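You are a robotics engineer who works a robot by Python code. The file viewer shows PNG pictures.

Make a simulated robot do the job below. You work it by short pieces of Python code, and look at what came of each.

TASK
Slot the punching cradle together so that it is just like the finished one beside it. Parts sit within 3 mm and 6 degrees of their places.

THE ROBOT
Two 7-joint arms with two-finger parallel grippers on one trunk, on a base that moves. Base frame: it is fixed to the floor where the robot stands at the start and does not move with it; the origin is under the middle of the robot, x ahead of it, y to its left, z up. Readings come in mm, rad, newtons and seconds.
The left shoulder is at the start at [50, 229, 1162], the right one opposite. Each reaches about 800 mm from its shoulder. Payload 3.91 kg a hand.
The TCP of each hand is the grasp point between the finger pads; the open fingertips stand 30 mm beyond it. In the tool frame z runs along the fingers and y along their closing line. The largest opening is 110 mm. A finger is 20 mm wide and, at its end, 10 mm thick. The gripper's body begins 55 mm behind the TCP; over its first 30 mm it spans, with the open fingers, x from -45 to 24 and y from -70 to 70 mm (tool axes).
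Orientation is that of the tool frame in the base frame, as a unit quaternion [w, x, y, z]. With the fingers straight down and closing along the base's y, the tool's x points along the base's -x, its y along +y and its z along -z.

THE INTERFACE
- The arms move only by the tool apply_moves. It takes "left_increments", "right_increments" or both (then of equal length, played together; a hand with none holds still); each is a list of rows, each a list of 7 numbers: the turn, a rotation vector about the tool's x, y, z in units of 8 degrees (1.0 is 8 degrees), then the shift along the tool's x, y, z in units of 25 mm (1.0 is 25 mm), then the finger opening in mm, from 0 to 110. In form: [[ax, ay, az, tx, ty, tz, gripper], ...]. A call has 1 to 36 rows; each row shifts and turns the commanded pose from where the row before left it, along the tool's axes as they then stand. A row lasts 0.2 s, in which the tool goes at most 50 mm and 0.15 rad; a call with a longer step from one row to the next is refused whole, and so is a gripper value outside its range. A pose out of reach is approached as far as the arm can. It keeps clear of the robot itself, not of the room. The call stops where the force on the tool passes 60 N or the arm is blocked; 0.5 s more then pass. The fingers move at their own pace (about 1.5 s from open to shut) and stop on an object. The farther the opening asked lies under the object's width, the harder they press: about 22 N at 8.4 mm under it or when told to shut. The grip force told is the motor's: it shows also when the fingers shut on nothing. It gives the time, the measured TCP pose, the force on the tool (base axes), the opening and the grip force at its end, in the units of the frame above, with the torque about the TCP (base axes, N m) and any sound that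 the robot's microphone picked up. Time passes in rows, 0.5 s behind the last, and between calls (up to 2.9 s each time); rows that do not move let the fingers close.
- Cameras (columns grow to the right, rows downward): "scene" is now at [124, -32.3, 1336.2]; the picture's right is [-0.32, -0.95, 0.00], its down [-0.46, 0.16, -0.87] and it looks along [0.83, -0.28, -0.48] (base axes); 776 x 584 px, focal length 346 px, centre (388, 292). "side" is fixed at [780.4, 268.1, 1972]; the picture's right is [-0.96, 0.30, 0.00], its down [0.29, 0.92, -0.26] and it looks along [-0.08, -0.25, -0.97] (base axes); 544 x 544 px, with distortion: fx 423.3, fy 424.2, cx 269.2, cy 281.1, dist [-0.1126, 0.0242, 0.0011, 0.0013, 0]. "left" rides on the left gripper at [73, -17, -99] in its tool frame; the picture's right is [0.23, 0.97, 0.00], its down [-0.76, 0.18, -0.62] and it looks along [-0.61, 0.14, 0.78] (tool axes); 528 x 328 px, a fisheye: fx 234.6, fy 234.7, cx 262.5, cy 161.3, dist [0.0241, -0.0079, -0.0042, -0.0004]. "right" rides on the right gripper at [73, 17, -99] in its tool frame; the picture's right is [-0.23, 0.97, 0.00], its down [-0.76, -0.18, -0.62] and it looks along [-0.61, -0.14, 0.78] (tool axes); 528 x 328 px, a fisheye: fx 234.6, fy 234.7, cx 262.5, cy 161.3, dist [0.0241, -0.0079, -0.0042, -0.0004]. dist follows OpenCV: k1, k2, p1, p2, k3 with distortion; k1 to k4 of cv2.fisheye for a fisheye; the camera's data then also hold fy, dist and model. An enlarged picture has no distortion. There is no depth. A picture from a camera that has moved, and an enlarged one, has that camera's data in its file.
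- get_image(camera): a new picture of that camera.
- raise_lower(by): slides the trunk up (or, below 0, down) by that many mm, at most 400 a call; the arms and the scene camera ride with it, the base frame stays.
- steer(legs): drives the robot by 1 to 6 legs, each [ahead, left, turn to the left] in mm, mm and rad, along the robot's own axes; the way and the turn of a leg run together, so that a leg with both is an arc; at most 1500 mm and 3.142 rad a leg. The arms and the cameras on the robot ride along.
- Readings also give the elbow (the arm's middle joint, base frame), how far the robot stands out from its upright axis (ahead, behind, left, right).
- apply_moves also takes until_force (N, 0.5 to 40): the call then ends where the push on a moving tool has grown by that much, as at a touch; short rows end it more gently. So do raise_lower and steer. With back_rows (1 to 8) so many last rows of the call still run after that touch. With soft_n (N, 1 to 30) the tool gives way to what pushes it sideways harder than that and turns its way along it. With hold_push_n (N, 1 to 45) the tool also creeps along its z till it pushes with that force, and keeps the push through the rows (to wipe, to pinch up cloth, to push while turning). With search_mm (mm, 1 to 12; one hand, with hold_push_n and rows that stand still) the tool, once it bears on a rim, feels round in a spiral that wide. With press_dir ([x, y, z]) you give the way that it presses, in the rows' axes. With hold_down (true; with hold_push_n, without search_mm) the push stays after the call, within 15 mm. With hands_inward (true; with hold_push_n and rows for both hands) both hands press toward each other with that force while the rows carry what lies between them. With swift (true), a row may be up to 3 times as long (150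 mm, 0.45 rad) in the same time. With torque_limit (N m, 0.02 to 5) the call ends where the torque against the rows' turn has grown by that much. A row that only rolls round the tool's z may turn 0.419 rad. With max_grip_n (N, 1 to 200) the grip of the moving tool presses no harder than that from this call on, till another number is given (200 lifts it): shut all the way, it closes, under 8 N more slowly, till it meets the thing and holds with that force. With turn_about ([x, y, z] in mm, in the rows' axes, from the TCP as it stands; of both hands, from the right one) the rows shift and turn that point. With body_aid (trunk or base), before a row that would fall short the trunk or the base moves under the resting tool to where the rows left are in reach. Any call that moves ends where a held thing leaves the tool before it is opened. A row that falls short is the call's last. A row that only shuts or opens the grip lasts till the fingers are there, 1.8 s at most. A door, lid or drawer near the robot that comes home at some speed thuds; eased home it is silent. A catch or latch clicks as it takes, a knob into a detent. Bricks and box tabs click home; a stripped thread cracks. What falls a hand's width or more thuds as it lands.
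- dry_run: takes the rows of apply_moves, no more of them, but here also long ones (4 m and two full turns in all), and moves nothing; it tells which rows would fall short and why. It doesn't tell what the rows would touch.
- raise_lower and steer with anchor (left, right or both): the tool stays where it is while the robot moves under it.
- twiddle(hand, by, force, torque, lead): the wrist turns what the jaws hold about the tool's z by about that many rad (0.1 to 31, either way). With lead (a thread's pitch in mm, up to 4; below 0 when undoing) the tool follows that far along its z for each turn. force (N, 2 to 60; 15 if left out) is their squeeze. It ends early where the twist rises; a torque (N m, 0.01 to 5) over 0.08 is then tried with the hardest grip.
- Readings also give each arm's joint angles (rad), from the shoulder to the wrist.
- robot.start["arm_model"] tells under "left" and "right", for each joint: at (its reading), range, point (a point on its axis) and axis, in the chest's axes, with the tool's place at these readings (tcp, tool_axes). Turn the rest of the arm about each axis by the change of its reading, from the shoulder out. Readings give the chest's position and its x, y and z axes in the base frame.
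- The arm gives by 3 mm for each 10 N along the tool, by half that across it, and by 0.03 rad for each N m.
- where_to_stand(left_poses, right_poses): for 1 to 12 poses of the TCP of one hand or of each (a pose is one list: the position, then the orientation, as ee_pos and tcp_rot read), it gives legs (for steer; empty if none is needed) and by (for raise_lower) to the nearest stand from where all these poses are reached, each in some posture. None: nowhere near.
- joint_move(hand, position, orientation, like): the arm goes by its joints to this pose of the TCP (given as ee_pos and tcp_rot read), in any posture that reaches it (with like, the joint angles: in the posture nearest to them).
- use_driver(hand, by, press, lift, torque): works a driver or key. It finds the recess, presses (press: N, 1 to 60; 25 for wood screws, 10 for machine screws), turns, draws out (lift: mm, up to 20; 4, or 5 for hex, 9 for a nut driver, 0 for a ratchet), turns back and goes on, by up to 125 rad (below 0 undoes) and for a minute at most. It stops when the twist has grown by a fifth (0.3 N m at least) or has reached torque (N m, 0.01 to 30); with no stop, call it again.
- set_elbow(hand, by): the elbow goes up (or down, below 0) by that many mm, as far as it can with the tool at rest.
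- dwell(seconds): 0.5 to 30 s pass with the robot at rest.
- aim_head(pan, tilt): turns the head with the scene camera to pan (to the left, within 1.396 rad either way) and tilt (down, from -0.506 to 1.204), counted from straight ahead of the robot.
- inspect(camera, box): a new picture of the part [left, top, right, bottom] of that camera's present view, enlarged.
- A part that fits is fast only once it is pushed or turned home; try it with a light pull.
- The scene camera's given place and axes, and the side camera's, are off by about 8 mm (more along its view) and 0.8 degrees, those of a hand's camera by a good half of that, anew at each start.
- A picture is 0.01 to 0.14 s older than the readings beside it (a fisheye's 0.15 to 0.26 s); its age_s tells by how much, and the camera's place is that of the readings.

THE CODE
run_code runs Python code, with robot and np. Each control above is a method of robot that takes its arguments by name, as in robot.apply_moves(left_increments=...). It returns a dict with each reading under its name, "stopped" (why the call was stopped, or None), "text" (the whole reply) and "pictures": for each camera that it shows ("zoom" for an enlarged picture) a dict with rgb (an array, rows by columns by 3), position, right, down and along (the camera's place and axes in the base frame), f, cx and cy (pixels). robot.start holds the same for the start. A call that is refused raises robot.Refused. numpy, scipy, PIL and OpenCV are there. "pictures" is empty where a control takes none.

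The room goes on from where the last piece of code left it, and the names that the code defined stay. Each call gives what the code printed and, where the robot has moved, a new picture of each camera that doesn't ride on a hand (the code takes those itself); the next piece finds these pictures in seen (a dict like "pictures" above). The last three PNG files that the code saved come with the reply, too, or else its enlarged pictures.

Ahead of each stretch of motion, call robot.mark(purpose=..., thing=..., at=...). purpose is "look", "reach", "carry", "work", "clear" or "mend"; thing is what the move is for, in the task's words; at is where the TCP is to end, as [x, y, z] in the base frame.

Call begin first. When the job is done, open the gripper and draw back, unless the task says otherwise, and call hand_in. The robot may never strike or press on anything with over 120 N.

Request:
begin()

```text
The code runs in /workdir/runs/start0.
time: 0.0
left_ee_pos: [497.2, 62.2, 1108.8]
left_tcp_rot: [0.001, 0.0, 1.0, 0.001]
left_ft_force: [0.0, 0.4, 0.3]
left_moment: [0.03, 0.02, -0.03]
left_grip_width: 110.0
left_finger_force: 0.0
left_joint angles: [1.868, 0.333, -1.571, 1.381, -1.312, 1.717, -2.075]
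left_elbow: [335.6, 310.3, 1248.7]
right_ee_pos: [363.1, -315.5, 1137.7]
right_tcp_rot: [0.0, 0.0, 1.0, 0.0]
right_ft_force: [-0.7, 0.5, 0.7]
right_moment: [0.02, -0.03, -0.01]
right_grip_width: 110.1
right_finger_force: 0.0
right_joint angles: [-0.197, 2.224, 0.426, 1.998, -0.92, 1.454, -2.546]
right_elbow: [107.4, -469.3, 1349.1]
trunk travel left (down, up): [-382.0, 121.0]
robot x, y, heading: [0.2, -3.9, 0.004]
stands out: [543.0, 295.0, 372.0, 545.0]
chest position: [0.2, 0.4, 1162.0]
chest axes: [[1.0, 0.0, 0.0], [0.0, 1.0, 0.0], [0.0, 0.0, 1.0]]
head pan, tilt: [-0.328, 0.506]
at 0 s; pictures: scene, side
```

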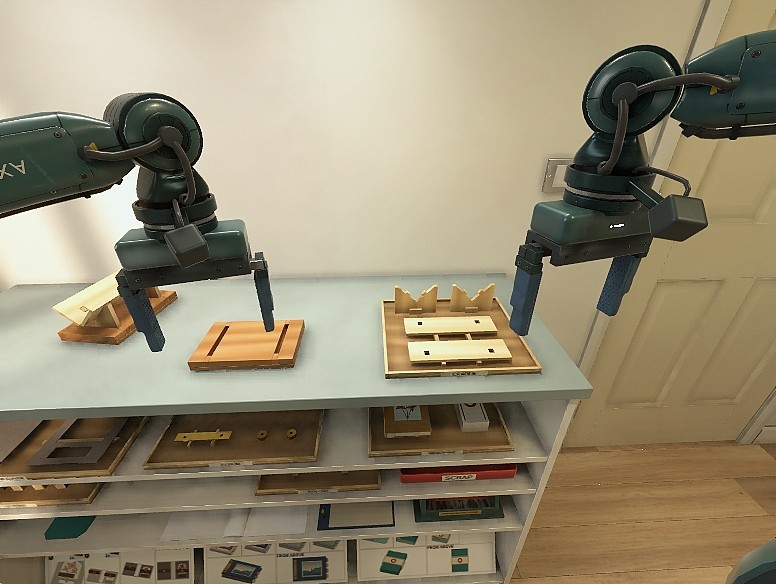

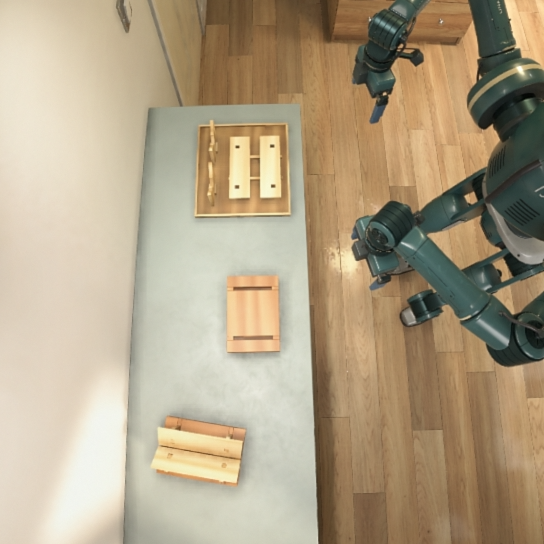

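```python
from PIL import Image
import cv2
def save(p,name): Image.fromarray(p['rgb']).save(name)
Z={}
def insp(cam,box,name):
    r=robot.inspect(camera=cam,box=box); p=r['pictures']['zoom']; Z[name]=p; save(p,name+'.png'); print(name,p['rgb'].shape,{k:v for k,v in p.items() if k!='rgb'}); return p
insp('scene',[370,260,550,395],'s_tray')
insp('scene',[40,250,190,360],'s_model')
insp('scene',[175,295,320,390],'s_base')
print(robot.start.keys())
```

```text
s_tray (584, 776, 3) {'position': array([ 124. ,  -32.3, 1336.2]), 'right': array([-0.3224, -0.9466,  0.    ]), 'down': array([-0.459 ,  0.1563, -0.8746]), 'along': array([ 0.8279, -0.282 , -0.4849]), 'f': 1489.3, 'cx': 77.6, 'cy': 139.0, 'age_s': 0.053}
s_model (584, 776, 3) {'position': array([ 124. ,  -32.3, 1336.2]), 'right': array([-0.3224, -0.9466,  0.    ]), 'down': array([-0.459 ,  0.1563, -0.8746]), 'along': array([ 0.8279, -0.282 , -0.4849]), 'f': 1787.2, 'cx': 1800.3, 'cy': 224.7, 'age_s': 0.053}
s_base (584, 776, 3) {'position': array([ 124. ,  -32.3, 1336.2]), 'right': array([-0.3224, -0.9466,  0.    ]), 'down': array([-0.459 ,  0.1563, -0.8746]), 'along': array([ 0.8279, -0.282 , -0.4849]), 'f': 1848.8, 'cx': 1139.9, 'cy': 21.7, 'age_s': 0.053}
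dict_keys(['stopped', 'text', 'time', 'left_ee_pos', 'left_tcp_rot', 'left_ft_force', 'left_moment', 'left_grip_width', 'left_finger_force', 'left_joint angles', 'left_elbow', 'right_ee_pos', 'right_tcp_rot', 'right_ft_force', 'right_moment', 'right_grip_width', 'right_finger_force', 'right_joint angles', 'right_elbow', 'trunk travel left (down, up)', 'robot x, y, heading', 'stands out', 'chest position', 'chest axes', 'head pan, tilt', 'pictures', 'arm_model'])
at 0 s; pictures: s_tray.png, s_model.png, s_base.png
```

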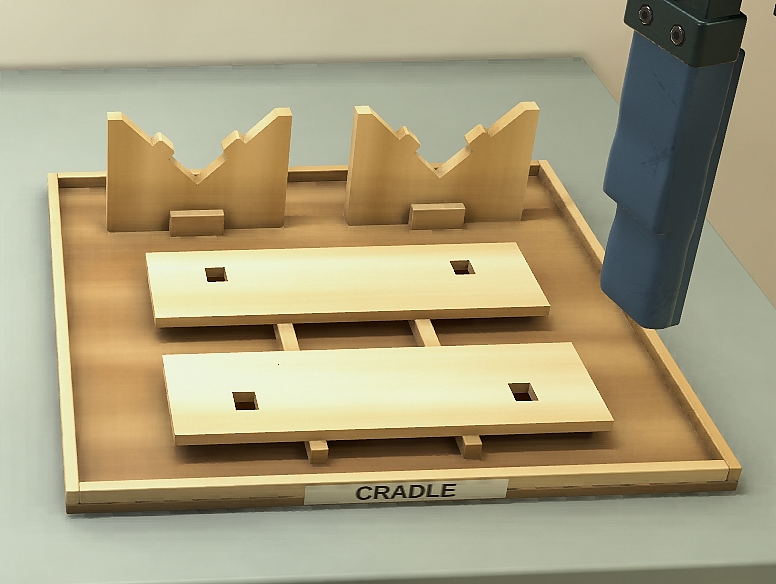

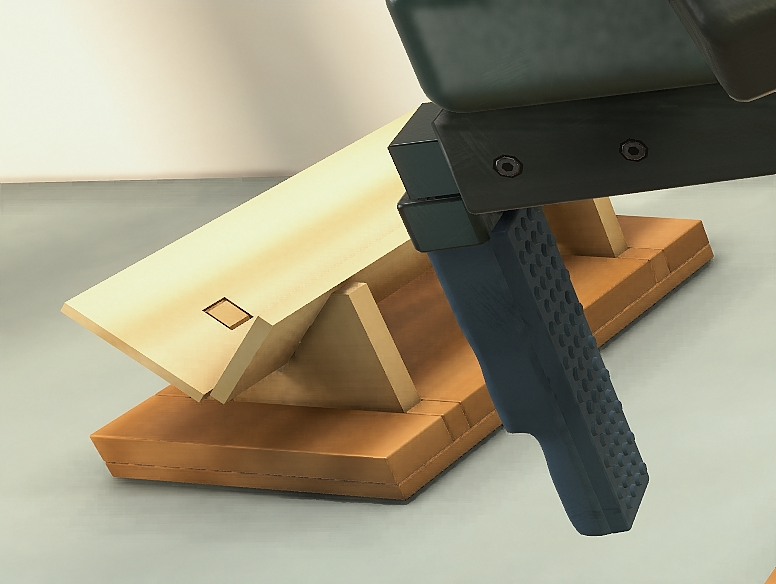

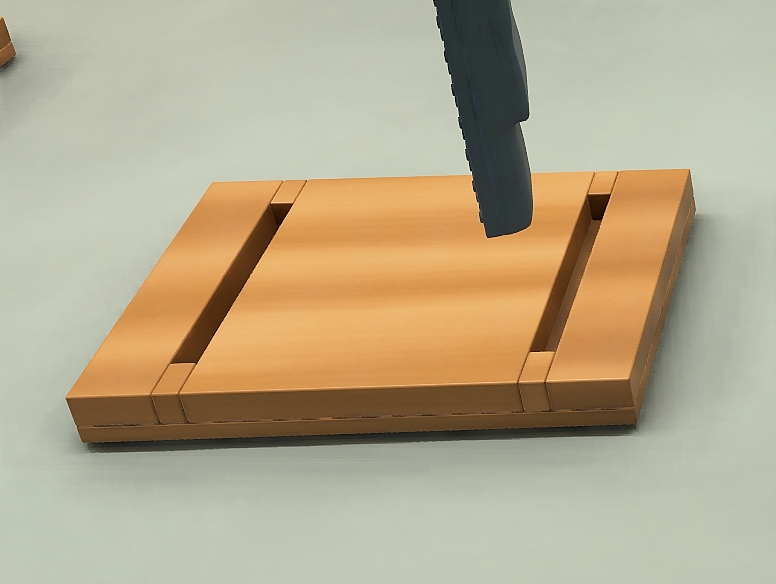

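```python
insp('side',[185,112,300,227],'t_tray')
insp('side',[143,395,253,505],'t_model')
insp('side',[205,266,301,362],'t_base')
```

```text
t_tray (544, 544, 3) {'position': array([ 780.4,  268.1, 1972. ]), 'right': array([-0.9552,  0.2959,  0.    ]), 'down': array([ 0.2859,  0.9231, -0.2571]), 'along': array([-0.0761, -0.2456, -0.9664]), 'f': 1938.1, 'cx': 398.0, 'cy': 791.9, 'age_s': 0.067}
t_model (544, 544, 3) {'position': array([ 780.4,  268.1, 1972. ]), 'right': array([-0.9552,  0.2959,  0.    ]), 'down': array([ 0.2859,  0.9231, -0.2571]), 'along': array([-0.0761, -0.2456, -0.9664]), 'f': 1947.1, 'cx': 612.8, 'cy': -526.7, 'age_s': 0.067}
t_base (544, 544, 3) {'position': array([ 780.4,  268.1, 1972. ]), 'right': array([-0.9552,  0.2959,  0.    ]), 'down': array([ 0.2859,  0.9231, -0.2571]), 'along': array([-0.0761, -0.2456, -0.9664]), 'f': 2385.6, 'cx': 364.3, 'cy': 85.6, 'age_s': 0.067}
at 0 s; pictures: t_tray.png, t_model.png, t_base.png
```

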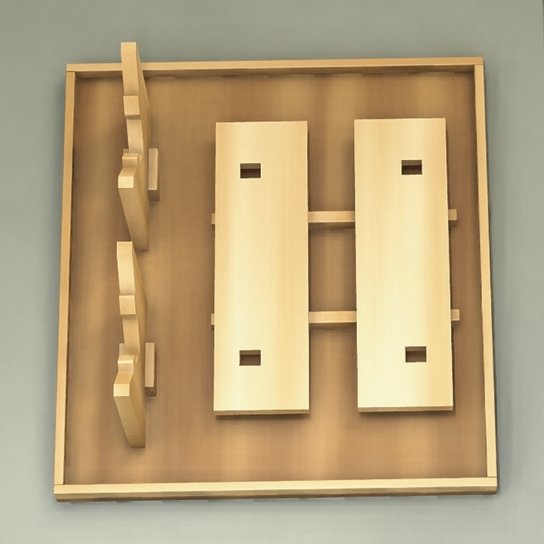

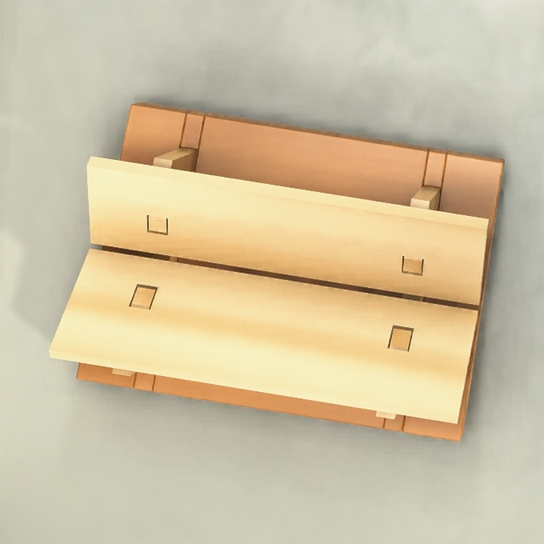

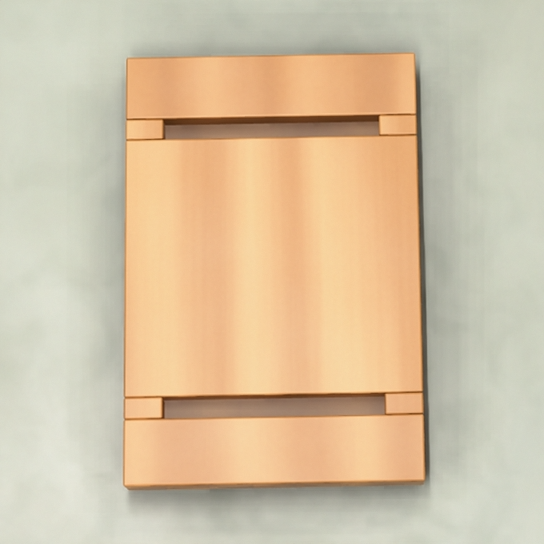

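```python
insp('scene',[388,275,448,320],'s_upA')
insp('scene',[443,275,503,320],'s_upB')
for h in ('left','right'):
    r=robot.get_image(camera=h); p=r['pictures'][h]; Z[h+'0']=p; print({k:v for k,v in p.items() if k!='rgb'})
Image.fromarray(np.vstack([Z['left0']['rgb'],Z['right0']['rgb']])).resize((792,984)).save('hands.png')
print({k:v for k,v in robot.start['pictures']['side'].items() if k!='rgb'})
print(robot.start['arm_model'])
```

```text
s_upA (584, 776, 3) {'position': array([ 124. ,  -32.3, 1336.2]), 'right': array([-0.3224, -0.9466,  0.    ]), 'down': array([-0.459 ,  0.1563, -0.8746]), 'along': array([ 0.8279, -0.282 , -0.4849]), 'f': 4468.0, 'cx': 0.0, 'cy': 220.9, 'age_s': 0.053}
s_upB (584, 776, 3) {'position': array([ 124. ,  -32.3, 1336.2]), 'right': array([-0.3224, -0.9466,  0.    ]), 'down': array([-0.459 ,  0.1563, -0.8746]), 'along': array([ 0.8279, -0.282 , -0.4849]), 'f': 4468.0, 'cx': -711.3, 'cy': 220.9, 'age_s': 0.053}
{'position': array([ 422.9,   44.1, 1205.5]), 'right': array([-0.2273,  0.9739,  0.0013]), 'down': array([0.7621, 0.177 , 0.6228]), 'along': array([ 0.6062,  0.1426, -0.7823]), 'f': 234.6, 'cx': 262.5, 'cy': 161.3, 'fy': 234.7, 'dist': array([ 0.0241, -0.0079, -0.0042, -0.0004]), 'model': 'fisheye', 'age_s': 0.19}
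{'position': array([ 290.4, -298.4, 1236.4]), 'right': array([2.276e-01, 9.737e-01, 7.000e-04]), 'down': array([ 0.7612, -0.1784,  0.6235]), 'along': array([ 0.6072, -0.1415, -0.7818]), 'f': 234.6, 'cx': 262.5, 'cy': 161.3, 'fy': 234.7, 'dist': array([ 0.0241, -0.0079, -0.0042, -0.0004]), 'model': 'fisheye', 'age_s': 0.193}
{'position': array([ 780.4,  268.1, 1972. ]), 'right': array([-0.9552,  0.2959,  0.    ]), 'down': array([ 0.2859,  0.9231, -0.2571]), 'along': array([-0.0761, -0.2456, -0.9664]), 'f': 423.3, 'cx': 269.2, 'cy': 281.1, 'fy': 424.2, 'dist': array([-0.1126,  0.0242,  0.0011,  0.0013,  0.    ]), 'model': 'radial', 'age_s': 0.067}
{'left': {'at': [1.86698, 0.33371, -1.57115, 1.38108, -1.31231, 1.71688, -2.07537], 'range': [[-1.15192, 2.96706], [-0.40143, 2.56563], [-2.56563, 2.56563], [0.03491, 2.51327], [-2.86234, 2.86234], [-2.00713, 2.00713], [-3.00197, 3.00197]], 'point': [[50.0, 164.6, 0.0], [50.0, 229.0, 0.0], [134.0, 259.5, 25.6], [336.4, 311.6, 87.4], [398.9, 238.5, 106.4], [496.4, 61.8, 136.1], [496.4, 61.8, 81.1]], 'axis': [[0.0, -1.0, 0.0], [-0.2919, 0.0, 0.9564], [-0.9037, -0.3275, -0.2758], [0.2918, 0.0003, -0.9565], [-0.4782, 0.8661, -0.1456], [0.8754, 0.4833, 0.0], [0.0, 0.0, 1.0]], 'slides': [False, False, False, False, False, False, False], 'tcp': [496.4, 61.8, -53.9], 'tool_axes': [[-1.0, 0.0, 0.0], [0.0, 1.0, 0.0], [0.0, 0.0, -1.0]]}, 'right': {'at': [-0.19652, 2.22425, 0.42551, 1.99788, -0.91944, 1.45403, -2.54574], 'range': [[-1.15192, 2.96706], [-0.40143, 2.56563], [-2.56563, 2.56563], [0.03491, 2.51327], [-2.86234, 2.86234], [-2.00713, 2.00713], [-3.00197, 3.00197]], 'point': [[50.0, -164.6, 0.0], [50.0, -229.0, 0.0], [61.0, -302.8, 55.4], [105.9, -470.1, 187.7], [195.0, -429.0, 188.6], [362.7, -315.3, 164.9], [362.7, -315.3, 109.9]],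 'axis': [[0.0, -1.0, 0.0], [-0.9808, 0.0, 0.1952], [0.1187, -0.794, 0.5962], [-0.2637, 0.5537, 0.7899], [0.8221, 0.5574, -0.1163], [-0.5612, 0.8277, 0.0001], [0.0001, 0.0001, -1.0]], 'slides': [False, False, False, False, False, False, False], 'tcp': [362.7, -315.3, -25.1], 'tool_axes': [[-1.0, 0.0001, -0.0001], [0.0001, 1.0, 0.0001], [0.0001, 0.0001, -1.0]]}}
at 0 s; pictures: s_upA.png, s_upB.png, hands.png
```

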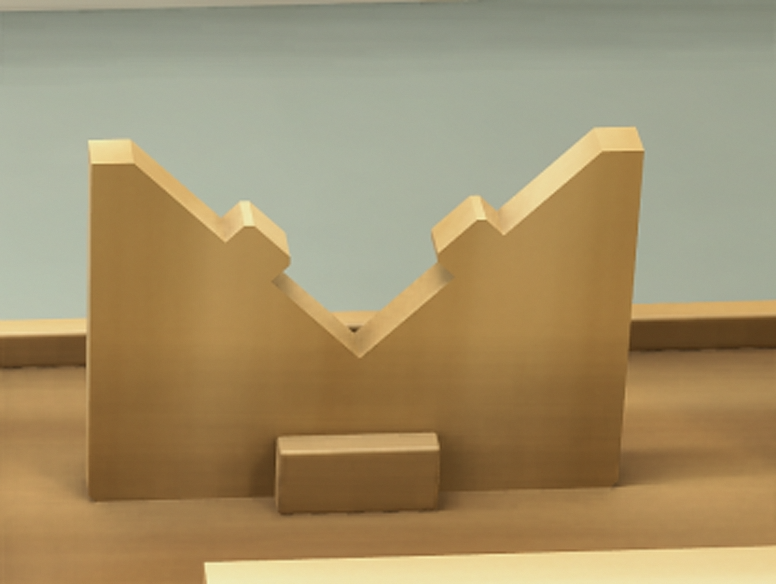

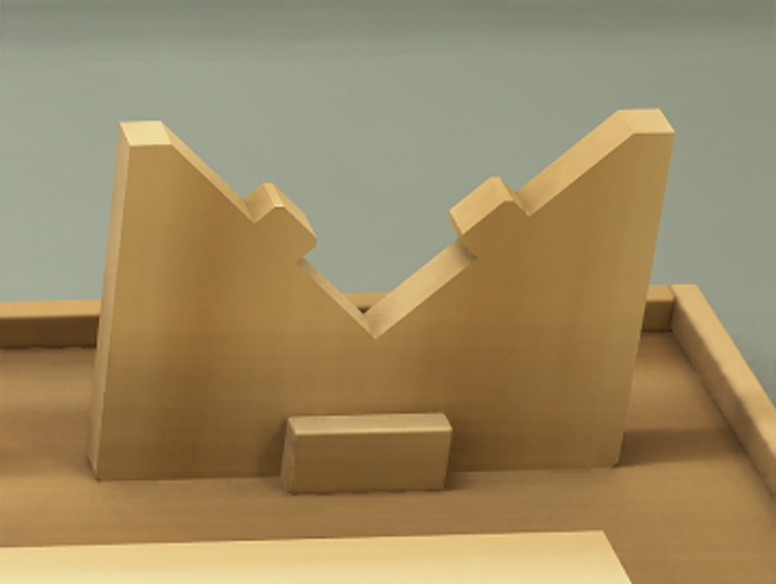

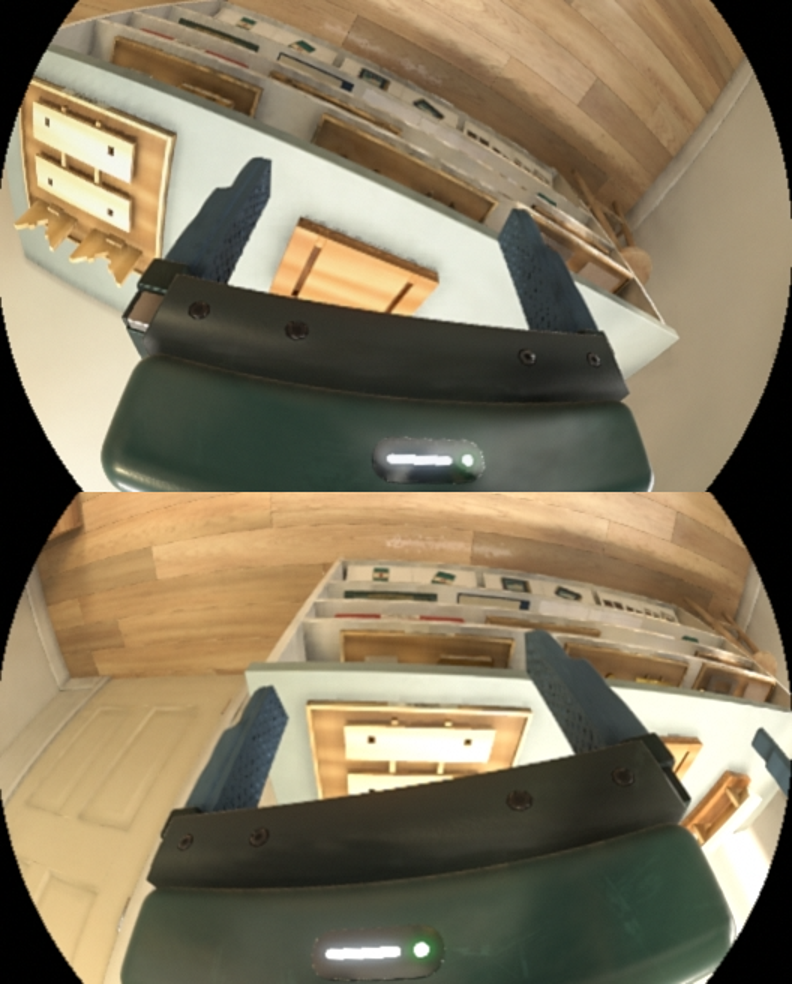

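```python
from scipy.spatial.transform import Rotation as Rot
from scipy.optimize import least_squares
np.set_printoptions(precision=2,suppress=True,linewidth=160)
def camR(p):
    M=np.array([p['right'],p['down'],p['along']]).T
    u,s,vt=np.linalg.svd(M); return u@vt
def ray(p,uv):
    uv=np.array(uv,float)
    if p.get('model')=='fisheye':
        K=np.array([[p['f'],0,p['cx']],[0,p['fy'],p['cy']],[0,0,1]])
        x=cv2.fisheye.undistortPoints(uv.reshape(1,1,2),K,np.array(p['dist'],float)).ravel()
    elif p.get('model')=='radial':
        K=np.array([[p['f'],0,p['cx']],[0,p['fy'],p['cy']],[0,0,1]])
        x=cv2.undistortPoints(uv.reshape(1,1,2),K,np.array(p['dist'],float)).ravel()
    else: x=np.array([(uv[0]-p['cx'])/p['f'],(uv[1]-p['cy'])/p.get('fy',p['f'])])
    d=camR(p)@np.array([x[0],x[1],1]); return np.array(p['position'],float),d/np.linalg.norm(d)
def proj(p,X):
    X=np.atleast_2d(np.array(X,float)); c=(X-p['position'])@camR(p)
    if p.get('model')=='fisheye':
        r=np.hypot(c[:,0],c[:,1]); th=np.arctan2(r,c[:,2]); k=p['dist']
        td=th*(1+k[0]*th**2+k[1]*th**4+k[2]*th**6+k[3]*th**8); s=td/np.maximum(r,1e-9)
        return np.c_[p['cx']+p['f']*c[:,0]*s,p['cy']+p['fy']*c[:,1]*s]
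    x=c[:,0]/c[:,2]; y=c[:,1]/c[:,2]
    if p.get('model')=='radial':
        k1,k2,p1,p2,k3=p['dist']; r2=x*x+y*y; s=1+k1*r2+k2*r2**2+k3*r2**3
        x,y=x*s+2*p1*x*y+p2*(r2+2*x*x),y*s+p1*(r2+2*y*y)+2*p2*x*y
    return np.c_[p['cx']+p['f']*x,p['cy']+p.get('fy',p['f'])*y]
def tri(obs):
    A=np.zeros((3,3));b=np.zeros(3);rs=[ray(p,uv) for p,uv in obs]
    for o,d in rs:
        M=np.eye(3)-np.outer(d,d);A+=M;b+=M@o
    X=np.linalg.solve(A,b); return X,[round(float(np.linalg.norm(np.cross(X-o,d))),1) for o,d in rs]
def onz(p,uv,z):
    o,d=ray(p,uv); return o+d*(z-o[2])/d[2]
C={'B1':('s_tray','t_tray',[(163,355),(572,342),(613,421),(174,435)],[(358,407),(355,119),(445,118),(453,405)]),
'B2':('s_tray','t_tray',[(146,253),(516,242),(550,306),(155,318)],[(214,411),(216,122),(307,121),(309,409)]),
'base':('s_base','t_base',[(211,182),(691,169),(630,379),(66,398)],[(124,485),(127,58),(414,53),(425,480)]),
'upA':('s_upA','t_tray',[(89,141),(636,127),(643,151),(90,164)],[(114,396),(117,242),(131,241),(129,396)]),
'upB':('s_upB','t_tray',[(120,122),(660,109),(674,133),(129,146)],[(118,188),(121,42),(136,42),(133,187)]),
'mod':('s_model','t_model',[(91,436),(389,460),(702,221),(62,305)],[(461,439),(504,160),(132,105),(457,421)])}
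for k,(a,b,A,B) in C.items():
    P=[]
    for u,v in zip(A,B):
        X,e=tri([(Z[a],u),(Z[b],v)]);P.append(X);print(k,X,e)
    P=np.array(P);print('  sides',np.linalg.norm(P-np.roll(P,-1,0),axis=1),'ctr',P.mean(0),'dir',np.degrees(np.arctan2(*(P[0]-P[1]+P[3]-P[2])[[1,0]])))
```

```text
B1 [ 647.65 -247.46  902.31] [6.5, 6.5]
B1 [ 591.28 -434.95  905.24] [5.6, 5.6]
B1 [ 536.97 -418.79  904.57] [5.2, 5.2]
B1 [ 592.57 -231.16  902.51] [6.0, 6.0]
  sides [195.8   56.67 195.71  57.44] ctr [ 592.12 -333.09  903.66] dir 73.379047347588
B2 [ 731.39 -270.89  902.54] [6.8, 6.8]
B2 [ 675.35 -459.09  905.03] [5.8, 5.8]
B2 [ 620.47 -442.81  904.7 ] [5.6, 5.6]
B2 [ 676.31 -254.73  902.52] [6.4, 6.4]
  sides [196.38  57.24 196.2   57.41] ctr [ 675.88 -356.88  903.7 ] dir 73.44081327053011
base [854.37 133.71 903.14] [6.7, 6.7]
base [798.75 -56.3  903.21] [7.2, 7.2]
base [670.58 -19.3  901.85] [7.2, 7.2]
base [726.39 170.84 900.8 ] [6.9, 6.9]
  sides [197.98 133.41 198.16 133.27] ctr [762.52  57.24 902.25] dir 73.6639330105261
upA [ 786.08 -268.64  958.94] [6.6, 6.6]
upA [ 758.23 -362.97  959.66] [6.4, 6.4]
upA [ 750.28 -360.87  959.4 ] [6.0, 6.0]
upA [ 777.88 -265.96  958.98] [6.5, 6.5]
  sides [98.35  8.23 98.84  8.63] ctr [ 768.12 -314.61  959.25] dir 73.66832430373023
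upB [ 748.23 -396.89  959.98] [6.2, 6.2]
upB [ 720.33 -491.15  960.83] [5.6, 5.6]
upB [ 711.71 -488.38  960.79] [5.5, 5.5]
upB [ 739.67 -394.45  960.05] [5.8, 5.8]
  sides [98.31  9.06 98.    8.91] ctr [ 729.99 -442.72  960.41] dir 73.46848093750293
mod [920.42 447.47 902.12] [6.3, 6.3]
mod [862.33 326.27 901.25] [6.7, 6.7]
mod [1039.8   241.97  903.7 ] [7.0, 7.0]
mod [911.62 428.43 967.04] [6.1, 6.1]
  sides [134.41 196.49 234.97  68.23] ctr [933.54 361.04 918.53] dir 102.83358126086024
at 0 s; pictures: none, as the robot has not moved
```

```python
S0=robot.start['pictures']
ang=np.radians(-16.45); U=np.array([np.cos(ang),np.sin(ang),0]); V=np.array([-np.sin(ang),np.cos(ang),0]); W=np.array([0,0,1.])
T=np.array([U,V,W]).T
def uv(X): return np.array(X)@T
def xyz(*a): return T@np.array(a if len(a)==3 else a[0],float)
for a,b in [((592,389),(299,104)),((505,273),(149,108))]:
    X,e=tri([(S0['scene'],a),(S0['side'],b)]);print(uv(X),e)
print(uv(onz(S0['side'],(318,540),880)),uv(onz(S0['scene'],(0,411),880)))
def quat(R):
    q=Rot.from_matrix(R).as_quat(); return [q[3],q[0],q[1],q[2]]
def qR(q): return Rot.from_quat([q[1],q[2],q[3],q[0]]).as_matrix()
def frame(x,z):
    z=np.array(z,float);z/=np.linalg.norm(z);x=np.array(x,float);x-=z*(x@z);x/=np.linalg.norm(x);return np.array([x,np.cross(z,x),z]).T
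def pose(P,R): return [float(a) for a in list(P)+quat(R)]
rp=[pose(xyz(826,-84,935),frame(-U,-W)),pose(xyz(826,-217,935),frame(-U,-W)),pose(xyz(826,-217,1000),frame(-U,-W)),
 pose(xyz(714,334,940),frame(-V,-W)),pose(xyz(714,334,1000),frame(-V,-W)),pose(xyz(714,208,940),frame(-V,-W)),
 pose(xyz(662,-151,922),frame(-V,-W)),pose(xyz(750,-190,922),frame(-V,-W)),pose(xyz(722,271,968),frame(-V,U-W))]
lp=[pose(xyz(670,271,970),frame(V,U-W)),pose(xyz(640,150,1050),frame(V,U-0.4*W))]
r=robot.where_to_stand(left_poses=lp,right_poses=rp);print(r['text'] if isinstance(r,dict) else r)
insp('side',[300,150,544,394],'t_robot')
```

```text
[ 569.67 -376.8   882.12] [3.6, 3.6]
[1032.84 -373.98  886.79] [6.2, 6.2]
[561.46 825.21 880.  ] [565.16 638.37 880.  ]
legs: [[225.0, 75.0, 0.0], [0.0, 0.0, 0.524]]
by: 0.0
t_robot (544, 544, 3) {'position': array([ 780.4,  268.1, 1972. ]), 'right': array([-0.96,  0.3 ,  0.  ]), 'down': array([ 0.29,  0.92, -0.26]), 'along': array([-0.08, -0.25, -0.97]), 'f': 885.9, 'cx': -64.7, 'cy': 293.2, 'age_s': 0.067}
at 0 s; pictures: scene, side, t_robot.png
```

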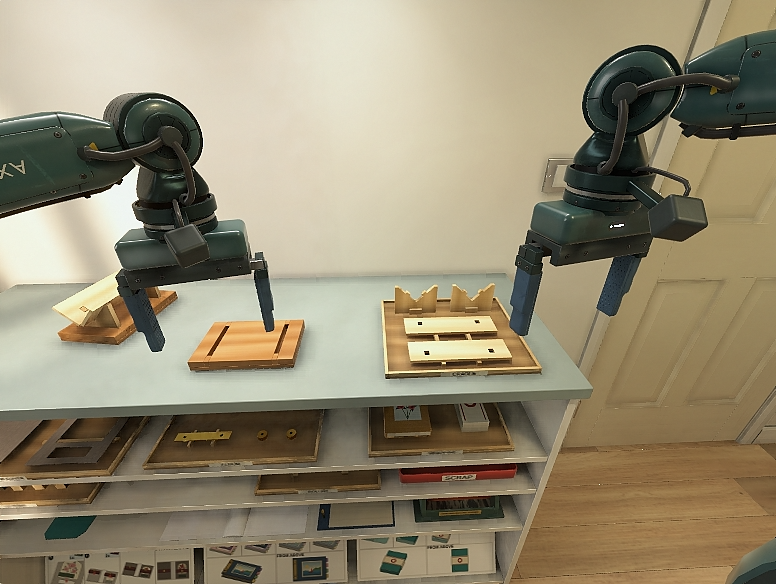

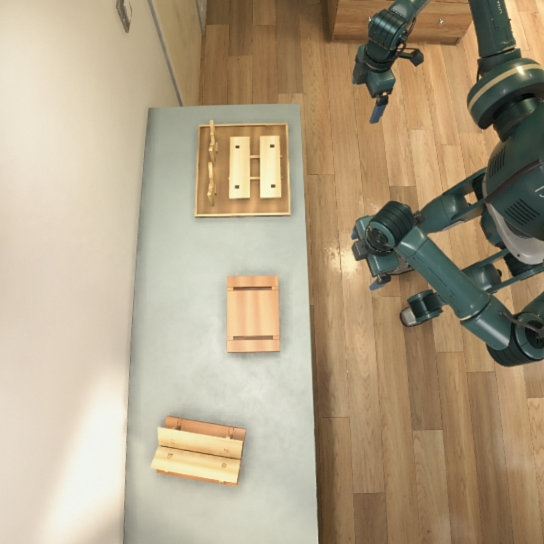

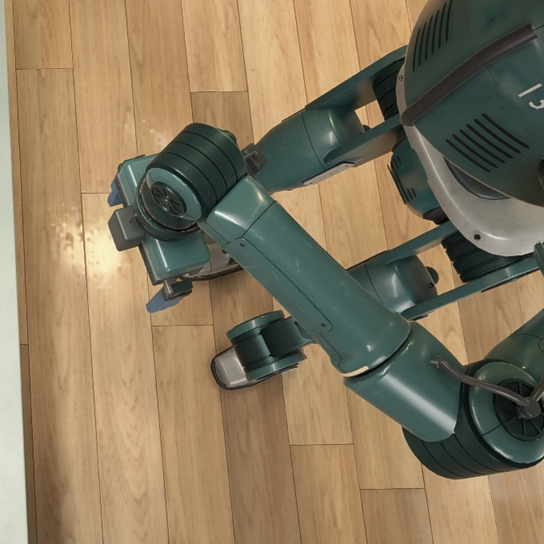

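```python
print('toe',onz(Z['t_robot'],(211,372),20), 'knee?',[onz(Z['t_robot'],(330,150),z) for z in (300,400,500)])
AM=robot.start['arm_model']
def fk(h,q,full=False):
    m=AM[h];R=np.eye(3);t=np.zeros(3);pts=[]
    for i in range(7):
        a=np.array(m['axis'][i]);a/=np.linalg.norm(a);p=np.array(m['point'][i])
        pts.append(R@p+t)
        Ri=cv2.Rodrigues(a*(q[i]-m['at'][i]))[0]; t=R@(p-Ri@p)+t; R=R@Ri
    P=R@np.array(m['tcp'])+t; Rt=R@np.array(m['tool_axes']).T
    return (P,Rt,np.array(pts)) if full else (P,Rt)
def ik(h,P,R,chest,Rc,q0=None,w=0.5):
    m=AM[h];rg=np.array(m['range']);mid=rg.mean(1);half=(rg[:,1]-rg[:,0])/2
    Pl=Rc.T@(P-chest);Rl=Rc.T@R
    q0=np.clip(np.array(m['at'] if q0 is None else q0),rg[:,0]+.021,rg[:,1]-.021)
    def f(q):
        p,r=fk(h,q);return np.r_[p-Pl,200*Rot.from_matrix(r.T@Rl).as_rotvec(),w*((q-mid)/half)**3,0.3*(q-q0)]
    s=least_squares(f,q0,bounds=(rg[:,0]+.02,rg[:,1]-.02),max_nfev=60)
    return s.x,np.linalg.norm(s.fun[:6]),np.min(half-np.abs(s.x-mid))
Rz=lambda a:Rot.from_rotvec([0,0,a]).as_matrix()
for su,sv,hd,dz in [(270,150,0,0),(300,150,0,0),(300,130,0,60)]:
    chest=xyz(su,sv,1162+dz);Rc=Rz(ang+np.radians(hd));print('stand',su,sv,hd,dz)
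    for h,ps in (('right',rp),('left',lp)):
        q=None
        for p in ps:
            q,e,mg=ik(h,np.array(p[:3]),qR(p[3:]),chest,Rc,q);print(h,uv(p[:3]),q,round(e,1),round(mg,2))
```

```text
toe [ 93.86 127.21  20.  ] knee? [array([-210.15, -207.35,  300.  ]), array([-150.91, -178.92,  400.  ]), array([ -91.67, -150.48,  500.  ])]
stand 270 150 0 0
right [826. -84. 935.] [-1.13  2.55  0.76  1.47 -1.11  1.02 -2.53] 25.2 0.02
right [ 826. -217.  935.] [-1.13  2.5   0.56  1.2  -0.9   1.08 -2.94] 0.0 0.02
right [ 826. -217. 1000.] [-1.06  2.43  0.72  1.21 -1.02  1.28 -2.9 ] 0.0 0.09
right [714. 334. 940.] [-1.13  2.55  1.1   2.18 -1.66  0.6  -2.98] 246.2 0.02
right [ 714.  334. 1000.] [-1.13  2.55  1.22  2.16 -1.58  0.69 -2.98] 232.6 0.02
right [714. 208. 940.] [-1.13  2.55  1.05  2.16 -1.68  0.75 -2.98] 154.1 0.02
right [ 662. -151.  922.] [-0.68  2.55  0.01  2.3  -2.12  0.39 -2.98] 67.8 0.02
right [ 750. -190.  922.] [-0.76  2.55 -0.03  2.02 -2.23  0.18 -2.98] 94.0 0.02
right [722. 271. 968.] [-1.13  2.55  1.09  2.24 -2.28  0.77 -2.87] 184.2 0.02
left [670. 271. 970.] [ 1.94  0.57 -2.18  2.44 -2.45  1.38 -2.63] 0.0 0.08
left [ 640.  150. 1050.] [ 2.19 -0.1  -2.06  2.35 -2.26  1.7  -2.17] 0.0 0.17
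stand 300 150 0 0
right [826. -84. 935.] [-1.13  2.55  0.76  1.52 -1.13  1.06 -2.47] 7.7 0.02
right [ 826. -217.  935.] [-1.11  2.36  0.66  1.37 -1.1   1.11 -2.81] 0.0 0.04
right [ 826. -217. 1000.] [-0.99  2.34  0.7   1.38 -1.08  1.26 -2.82] 0.0 0.16
right [714. 334. 940.] [-1.13  2.55  1.11  2.21 -1.63  0.62 -2.98] 240.0 0.02
right [ 714.  334. 1000.] [-1.13  2.55  1.23  2.19 -1.55  0.7  -2.98] 226.1 0.02
right [714. 208. 940.] [-1.13  2.55  1.06  2.2  -1.65  0.77 -2.98] 145.8 0.02
right [ 662. -151.  922.] [-0.64  2.55 -0.03  2.37 -2.13  0.4  -2.98] 59.3 0.02
right [ 750. -190.  922.] [-0.72  2.55 -0.07  2.1  -2.23  0.2  -2.98] 85.7 0.02
right [722. 271. 968.] [-1.13  2.55  1.11  2.29 -2.28  0.81 -2.83] 182.2 0.02
left [670. 271. 970.] [ 1.64  0.64 -1.9   2.49 -2.49  1.63 -2.78] 8.6 0.02
left [ 640.  150. 1050.] [ 2.16 -0.14 -1.99  2.4  -2.2   1.8  -2.12] 0.0 0.11
stand 300 130 0 60
right [826. -84. 935.] [-1.13  2.55  0.64  1.64 -1.18  0.8  -2.4 ] 40.3 0.02
right [ 826. -217.  935.] [-1.13  2.55  0.39  1.38 -0.86  0.83 -2.86] 3.2 0.02
right [ 826. -217. 1000.] [-1.07  2.41  0.61  1.41 -1.05  1.08 -2.78] 0.0 0.08
right [714. 334. 940.] [-1.13  2.55  1.01  2.22 -1.69  0.52 -2.98] 275.4 0.02
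right [ 714.  334. 1000.] [-1.13  2.55  1.12  2.21 -1.62  0.6  -2.98] 255.9 0.02
right [714. 208. 940.] [-1.13  2.55  0.93  2.21 -1.74  0.62 -2.98] 179.6 0.02
right [ 662. -151.  922.] [-0.89  2.55  0.11  2.26 -2.12  0.44 -2.98] 40.5 0.02
right [ 750. -190.  922.] [-0.93  2.55  0.06  2.02 -2.21  0.27 -2.98] 70.4 0.02
right [722. 271. 968.] [-1.13  2.55  0.99  2.29 -2.38  0.7  -2.77] 218.6 0.02
left [670. 271. 970.] [ 1.71  0.61 -2.28  2.48 -2.74  1.48 -2.57] 0.0 0.04
left [ 640.  150. 1050.] [ 1.98 -0.19 -2.19  2.4  -2.38  1.88 -2.  ] 0.0 0.11
at 0 s; pictures: none, as the robot has not moved
```

```python
rng=np.random.default_rng(0)
def ikbest(h,P,R,chest,Rc,n=8):
    rg=np.array(AM[h]['range']);best=None
    for i in range(n):
        q0=np.array([rng.uniform(0.5,2),rng.uniform(0,1),rng.uniform(-1.8,1.8),1.4,rng.uniform(-1.8,1.8),rng.uniform(-1.5,1.5),rng.uniform(-2.5,2.5)])
        q,e,mg=ik(h,P,R,chest,Rc,q0,w=3)
        s=mg-e
        if best is None or s>best[0]: best=(s,q,e,mg)
    return best[1:]
def tests():
    yield 'right','upA',xyz(826,-84,935),frame(-U,-W)
    yield 'right','upA+',xyz(826,-84,935),frame(U,-W)
    yield 'right','upB',xyz(826,-217,935),frame(-U,-W)
    for s in (1,-1):
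        yield 'right',f'slotL{s}',xyz(714,334,940),frame(s*V,-W)
        yield 'right',f'slotR{s}',xyz(714,208,940),frame(s*V,-W)
        yield 'right',f'B1{s}',xyz(662,-151,922),frame(s*V,-W)
        yield 'right',f'B2{s}',xyz(750,-190,922),frame(s*V,-W)
        yield 'right',f'B1pl{s}',xyz(722,271,968),frame(s*V,U-W)
        yield 'left',f'B2pl{s}',xyz(670,271,970),frame(s*V,U-W)
for su,sv,hd,dz in [(300,150,0,0),(300,170,0,80)]:
    chest=xyz(su,sv,1162+dz);Rc=Rz(ang+np.radians(hd));print('stand',su,sv,hd,dz)
    for h,n,P,R in tests():
        q,e,mg=ikbest(h,P,R,chest,Rc,5);print(h,n,q,round(e,1),round(mg,2),'elbow',uv(chest+Rc@fk(h,q,True)[2][3]).round())
```

```text
stand 300 150 0 0
right upA [ 1.54  0.74 -1.64  1.48  1.56 -1.48  0.75] 0.0 0.53 elbow [ 593. -272. 1153.]
right upA+ [ 1.57  0.73 -1.69  1.48 -1.56  1.45  0.75] 0.0 0.56 elbow [ 594. -272. 1160.]
right upB [ 1.5   0.96 -1.58  1.37  1.54 -1.5   0.42] 0.0 0.51 elbow [ 545. -321. 1148.]
right slotL1 [ 1.52 -0.34 -1.62  1.02  1.54 -1.52  2.94] 0.1 0.06 elbow [ 635.   44. 1146.]
right slotR1 [ 1.66  0.07 -1.77  1.55 -1.47  1.38 -0.12] 0.0 0.48 elbow [ 660.  -82. 1186.]
right B11 [ 1.31  1.27 -1.46  2.16  1.43 -1.5   2.45] 0.0 0.36 elbow [ 457. -370. 1136.]
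right B21 [ 1.5   1.13 -1.64  1.77 -1.63  1.45 -0.93] 0.0 0.56 elbow [ 499. -351. 1150.]
right B1pl1 [ 1.8  -0.2  -1.93  1.73  0.99 -1.46 -2.65] 0.1 0.2 elbow [ 644.    1. 1223.]
left B2pl1 [ 0.92  0.64 -1.23  2.49 -2.78  1.92  2.97] 8.6 0.02 elbow [ 560.  549. 1009.]
right slotL-1 [ 1.59 -0.35 -1.72  1.02 -1.47  1.44  2.94] 0.1 0.05 elbow [ 634.   46. 1166.]
right slotR-1 [ 1.61  0.08 -1.71  1.55  1.61 -1.43 -0.11] 0.0 0.49 elbow [ 660.  -85. 1170.]
right B1-1 [ 1.35  1.27 -1.5   2.16  1.44 -1.49 -0.69] 0.0 0.36 elbow [ 457. -370. 1140.]
right B2-1 [ 1.47  1.13 -1.6   1.77 -1.64  1.46  2.21] 0.0 0.55 elbow [ 499. -351. 1147.]
right B1pl-1 [ 0.49 -0.38 -0.97  1.73  2.67  1.84  2.38] 0.1 0.02 elbow [493.  52. 919.]
left B2pl-1 [ 0.08 -0.1  -0.52  2.49 -0.43 -1.87  1.8 ] 8.6 0.02 elbow [391. 339. 857.]
stand 300 170 0 80
right upA [ 1.42  0.74 -1.71  1.41 -1.65  1.32 -2.45] 0.0 0.55 elbow [ 589. -253. 1202.]
right upA+ [ 1.4   0.74 -1.68  1.41 -1.66  1.33  0.69] 0.0 0.68 elbow [ 589. -253. 1199.]
right upB [ 1.23  0.93 -1.41  1.27  1.41 -1.4   0.34] 0.0 0.6 elbow [ 541. -296. 1178.]
right slotL1 [ 1.36 -0.29 -1.7   1.06 -1.72  1.42 -0.2 ] 0.1 0.11 elbow [ 635.   48. 1179.]
right slotR1 [ 1.44  0.13 -1.78  1.54 -1.69  1.35 -0.13] 0.0 0.53 elbow [ 657.  -79. 1199.]
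right B11 [ 1.08  1.27 -1.46  2.05 -1.87  1.32 -0.75] 0.0 0.46 elbow [ 450. -349. 1191.]
right B21 [ 1.24  1.12 -1.56  1.66 -1.74  1.31 -1.  ] 0.0 0.7 elbow [ 496. -329. 1193.]
right B1pl1 [ 1.54 -0.15 -2.    1.71 -2.41  1.49  0.51] 0.1 0.26 elbow [ 654.    4. 1224.]
left B2pl1 [-0.05  0.15 -0.65  2.38 -0.38 -1.6  -1.02] 0.1 0.13 elbow [350. 434. 933.]
right slotL-1 [ 1.31 -0.28 -1.63  1.06  1.34 -1.46 -0.21] 0.1 0.12 elbow [ 632.   47. 1166.]
right slotR-1 [ 1.38  0.14 -1.7   1.54  1.38 -1.41 -0.14] 0.0 0.54 elbow [ 654.  -82. 1181.]
right B1-1 [ 0.98  1.26 -1.34  2.05 -1.89  1.35  2.38] 0.0 0.46 elbow [ 446. -348. 1182.]
right B2-1 [ 1.15  1.11 -1.43  1.66  1.36 -1.35 -1.01] 0.0 0.66 elbow [ 492. -328. 1182.]
right B1pl-1 [ 1.27 -0.06 -1.77  1.71  0.49 -1.65  0.27] 0.0 0.34 elbow [ 643.  -21. 1147.]
left B2pl-1 [-0.12  0.06 -0.59  2.38 -0.42 -1.55  2.01] 0.1 0.13 elbow [329. 405. 932.]
at 0 s; pictures: none, as the robot has not moved
```

```python
def hand_poses(c,psi,th):
    Rr=Rz(np.radians(psi));th=np.radians(th)
    w=Rr@(U*np.cos(th)-W*np.sin(th));n=Rr@(U*np.sin(th)+W*np.cos(th));l=Rr@V
    return (c-55*l+19*n,frame(l,-n)),(c-28*w,frame(-l,w))
def tests():
    yield 'right','upA',xyz(826,-84,935),frame(V,-W)
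    yield 'right','upB',xyz(826,-217,935),frame(V,-W)
    yield 'right','upBhi',xyz(826,-217,1040),frame(V,-W)
    yield 'right','slotL',xyz(714,334,940),frame(-U,-W)
    yield 'right','slotR',xyz(714,208,940),frame(-U,-W)
    yield 'right','B1',xyz(662,-151,922),frame(V,-W)
    yield 'right','B1pl',xyz(722,271,968),frame(V,U-W)
    yield 'right','B2',xyz(750,-205,922),frame(V,-W)
    for psi,th in ((0,20),(-20,20)):
        a,b=hand_poses(xyz(730,170,1040),psi,th)
        yield ('right','ho')+a
        yield ('left','ho')+b
    yield 'left','B2pl',xyz(670,271,970),frame(-V,U-W)
for su,sv,hd,dz in [(280,240,0,0),(280,240,0,70),(290,280,-8,0),(290,280,-8,70)]:
    chest=xyz(su,sv,1162+dz);Rc=Rz(ang+np.radians(hd));print('stand',su,sv,hd,dz)
    for h,n,P,R in tests():
        q,e,mg=ik(h,P,R,chest,Rc,[1.4,.6,-1.6,1.5,-1.6,1.4,-.5 if h=='right' else 0],w=3);print(h,n,q,round(e,1),round(mg,2),'elbow',uv(chest+Rc@fk(h,q,True)[2][3]).round())
```

```text
stand 280 240 0 0
right upA [ 1.57  0.83 -1.69  1.32 -1.54  1.45 -1.09] 0.0 0.55 elbow [ 553. -205. 1160.]
right upB [ 1.54  0.95 -1.64  1.06 -1.54  1.47 -1.46] 0.0 0.53 elbow [ 527. -229. 1154.]
right upBhi [ 1.81  0.93 -1.77  1.03 -1.45  1.64 -1.48] 0.0 0.37 elbow [ 526. -226. 1206.]
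right slotL [ 1.62 -0.05 -1.74  1.34 -1.48  1.42 -1.76] 0.0 0.35 elbow [ 638.   46. 1175.]
right slotR [ 1.66  0.34 -1.78  1.7  -1.51  1.38 -1.8 ] 0.0 0.63 elbow [ 628.  -75. 1185.]
right B1 [ 1.27  1.41 -1.41  1.96 -1.67  1.47 -1.01] 0.0 0.54 elbow [ 398. -292. 1145.]
right B1pl [ 1.81  0.09 -1.98  1.97 -2.25  1.42  0.48] 0.0 0.49 elbow [ 633.    2. 1229.]
right B2 [ 1.45  1.2  -1.57  1.49 -1.61  1.46 -1.28] 0.0 0.55 elbow [ 459. -271. 1146.]
right ho [ 1.95  0.45 -1.91  1.42 -0.94  1.68 -0.68] 0.0 0.32 elbow [ 600. -107. 1262.]
left ho [ 2.06 -0.18 -2.03  2.01 -2.34  1.65  0.76] 0.1 0.23 elbow [ 601.  397. 1297.]
right ho [ 1.91  0.57 -1.83  1.56 -0.95  1.61 -0.28] 0.0 0.4 elbow [ 588. -139. 1249.]
left ho [ 1.96  0.1  -2.04  2.2  -2.71  1.43  0.55] 0.1 0.15 elbow [ 620.  482. 1272.]
left B2pl [ 1.9   0.22 -2.05  2.28 -2.29  1.47  0.64] 0.1 0.23 elbow [ 623.  518. 1252.]
stand 280 240 0 70
right upA [ 1.4   0.8  -1.63  1.26 -1.63  1.35 -1.1 ] 0.0 0.65 elbow [ 556. -198. 1191.]
right upB [ 1.36  0.91 -1.57  0.99 -1.59  1.36 -1.49] 0.0 0.65 elbow [ 532. -221. 1189.]
right upBhi [ 1.63  0.95 -1.68  1.07 -1.51  1.53 -1.46] 0.0 0.48 elbow [ 526. -230. 1241.]
right slotL [ 1.45 -0.06 -1.75  1.29 -1.65  1.37 -1.77] 0.0 0.34 elbow [ 635.   50. 1190.]
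right slotR [ 1.49  0.33 -1.79  1.65 -1.67  1.33 -1.8 ] 0.0 0.67 elbow [ 628.  -71. 1203.]
right B1 [ 1.05  1.35 -1.38  1.9  -1.78  1.31 -1.01] 0.0 0.62 elbow [ 407. -287. 1193.]
right B1pl [ 1.62  0.07 -2.04  1.9  -2.44  1.43  0.51] 0.0 0.42 elbow [ 641.    8. 1238.]
right B2 [ 1.24  1.16 -1.5   1.43 -1.67  1.32 -1.29] 0.0 0.68 elbow [ 465. -265. 1188.]
right ho [ 1.78  0.47 -1.88  1.45 -1.07  1.6  -0.66] 0.0 0.41 elbow [ 610. -112. 1286.]
left ho [ 1.84 -0.22 -2.14  1.95 -2.51  1.71  0.81] 0.1 0.18 elbow [ 621.  386. 1301.]
right ho [ 1.74  0.58 -1.8   1.59 -1.09  1.53 -0.27] 0.0 0.48 elbow [ 597. -143. 1273.]
left ho [ 1.9  -0.04 -2.24  2.13 -2.84  1.45  0.75] 0.1 0.02 elbow [ 627.  441. 1319.]
left B2pl [ 1.69  0.19 -2.15  2.2  -2.5   1.5   0.68] 0.1 0.31 elbow [ 637.  510. 1257.]
stand 290 280 -8 0
right upA [ 1.57  0.66 -1.7   1.14 -1.51  1.45 -1.24] 0.0 0.56 elbow [ 538. -162. 1160.]
right upB [ 1.53  0.7  -1.65  0.75 -1.52  1.48 -1.66] 0.0 0.53 elbow [ 530. -170. 1151.]
right upBhi [ 1.76  0.68 -1.75  0.72 -1.43  1.64 -1.68] 0.0 0.37 elbow [ 531. -165. 1206.]
right slotL [ 1.62 -0.1  -1.73  1.36 -1.49  1.42 -1.83] 0.0 0.31 elbow [ 618.   52. 1174.]
right slotR [ 1.66  0.29 -1.78  1.67 -1.5   1.38 -1.91] 0.0 0.63 elbow [ 597.  -63. 1186.]
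right B1 [ 1.43  1.25 -1.55  1.81 -1.64  1.46 -1.15] 0.0 0.54 elbow [ 382. -255. 1145.]
right B1pl [ 1.79  0.09 -1.95  2.   -2.31  1.38  0.39] 0.0 0.49 elbow [ 608.   -5. 1221.]
right B2 [ 1.51  1.01 -1.64  1.29 -1.57  1.45 -1.43] 0.0 0.56 elbow [ 452. -228. 1149.]
right ho [ 1.95  0.34 -1.93  1.33 -0.93  1.7  -0.81] 0.0 0.31 elbow [ 573.  -78. 1265.]
left ho [ 2.09 -0.21 -2.05  1.99 -2.21  1.7   0.83] 0.1 0.2 elbow [ 622.  383. 1303.]
right ho [ 1.92  0.46 -1.85  1.47 -0.93  1.63 -0.41] 0.0 0.38 elbow [ 559. -111. 1255.]
left ho [ 2.04  0.04 -2.08  2.2  -2.59  1.52  0.68] 0.1 0.27 elbow [ 649.  454. 1294.]
left B2pl [ 1.96  0.15 -2.09  2.29 -2.17  1.51  0.82] 0.1 0.22 elbow [ 662.  487. 1271.]
stand 290 280 -8 70
right upA [ 1.41  0.63 -1.65  1.07 -1.6   1.36 -1.26] 0.0 0.65 elbow [ 541. -154. 1189.]
right upB [ 1.38  0.64 -1.58  0.65 -1.57  1.38 -1.71] 0.0 0.61 elbow [ 537. -157. 1183.]
right upBhi [ 1.61  0.7  -1.68  0.76 -1.49  1.53 -1.66] 0.0 0.47 elbow [ 529. -172. 1240.]
right slotL [ 1.44 -0.11 -1.75  1.31 -1.66  1.38 -1.85] 0.0 0.3 elbow [ 615.   56. 1188.]
right slotR [ 1.49  0.27 -1.79  1.62 -1.66  1.33 -1.91] 0.0 0.67 elbow [ 598.  -60. 1203.]
right B1 [ 1.2   1.21 -1.5   1.74 -1.75  1.33 -1.15] 0.0 0.68 elbow [ 388. -250. 1187.]
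right B1pl [ 1.59  0.07 -2.02  1.92 -2.5   1.39  0.42] 0.0 0.36 elbow [ 615.   -0. 1230.]
right B2 [ 1.32  0.97 -1.57  1.22 -1.64  1.33 -1.45] 0.0 0.68 elbow [ 459. -221. 1185.]
right ho [ 1.79  0.36 -1.9   1.37 -1.07  1.62 -0.78] 0.0 0.39 elbow [ 583.  -85. 1290.]
left ho [ 1.86 -0.24 -2.15  1.92 -2.39  1.77  0.88] 0.1 0.16 elbow [ 643.  369. 1306.]
right ho [ 1.76  0.48 -1.82  1.5  -1.07  1.55 -0.4 ] 0.0 0.46 elbow [ 568. -117. 1279.]
left ho [ 1.86 -0.04 -2.21  2.13 -2.76  1.58  0.76] 0.1 0.11 elbow [ 664.  431. 1310.]
left B2pl [ 1.74  0.11 -2.19  2.21 -2.39  1.56  0.87] 0.1 0.3 elbow [ 678.  476. 1272.]
at 0 s; pictures: none, as the robot has not moved
```

```python
insp('scene',[48,290,128,350],'s_model2')
insp('scene',[400,310,470,370],'s_brdL')
insp('scene',[450,310,520,370],'s_brdR')
```

```text
s_model2 (584, 776, 3) {'position': array([ 124. ,  -32.3, 1336.2]), 'right': array([-0.32, -0.95,  0.  ]), 'down': array([-0.46,  0.16, -0.87]), 'along': array([ 0.83, -0.28, -0.48]), 'f': 3351.0, 'cx': 3298.0, 'cy': 20.4, 'age_s': 0.053}
s_brdL (584, 776, 3) {'position': array([ 124. ,  -32.3, 1336.2]), 'right': array([-0.32, -0.95,  0.  ]), 'down': array([-0.46,  0.16, -0.87]), 'along': array([ 0.83, -0.28, -0.48]), 'f': 3362.5, 'cx': -69.5, 'cy': -175.2, 'age_s': 0.053}
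s_brdR (584, 776, 3) {'position': array([ 124. ,  -32.3, 1336.2]), 'right': array([-0.32, -0.95,  0.  ]), 'down': array([-0.46,  0.16, -0.87]), 'along': array([ 0.83, -0.28, -0.48]), 'f': 3362.5, 'cx': -556.1, 'cy': -175.2, 'age_s': 0.053}
at 0 s; pictures: s_model2.png, s_brdL.png, s_brdR.png
```

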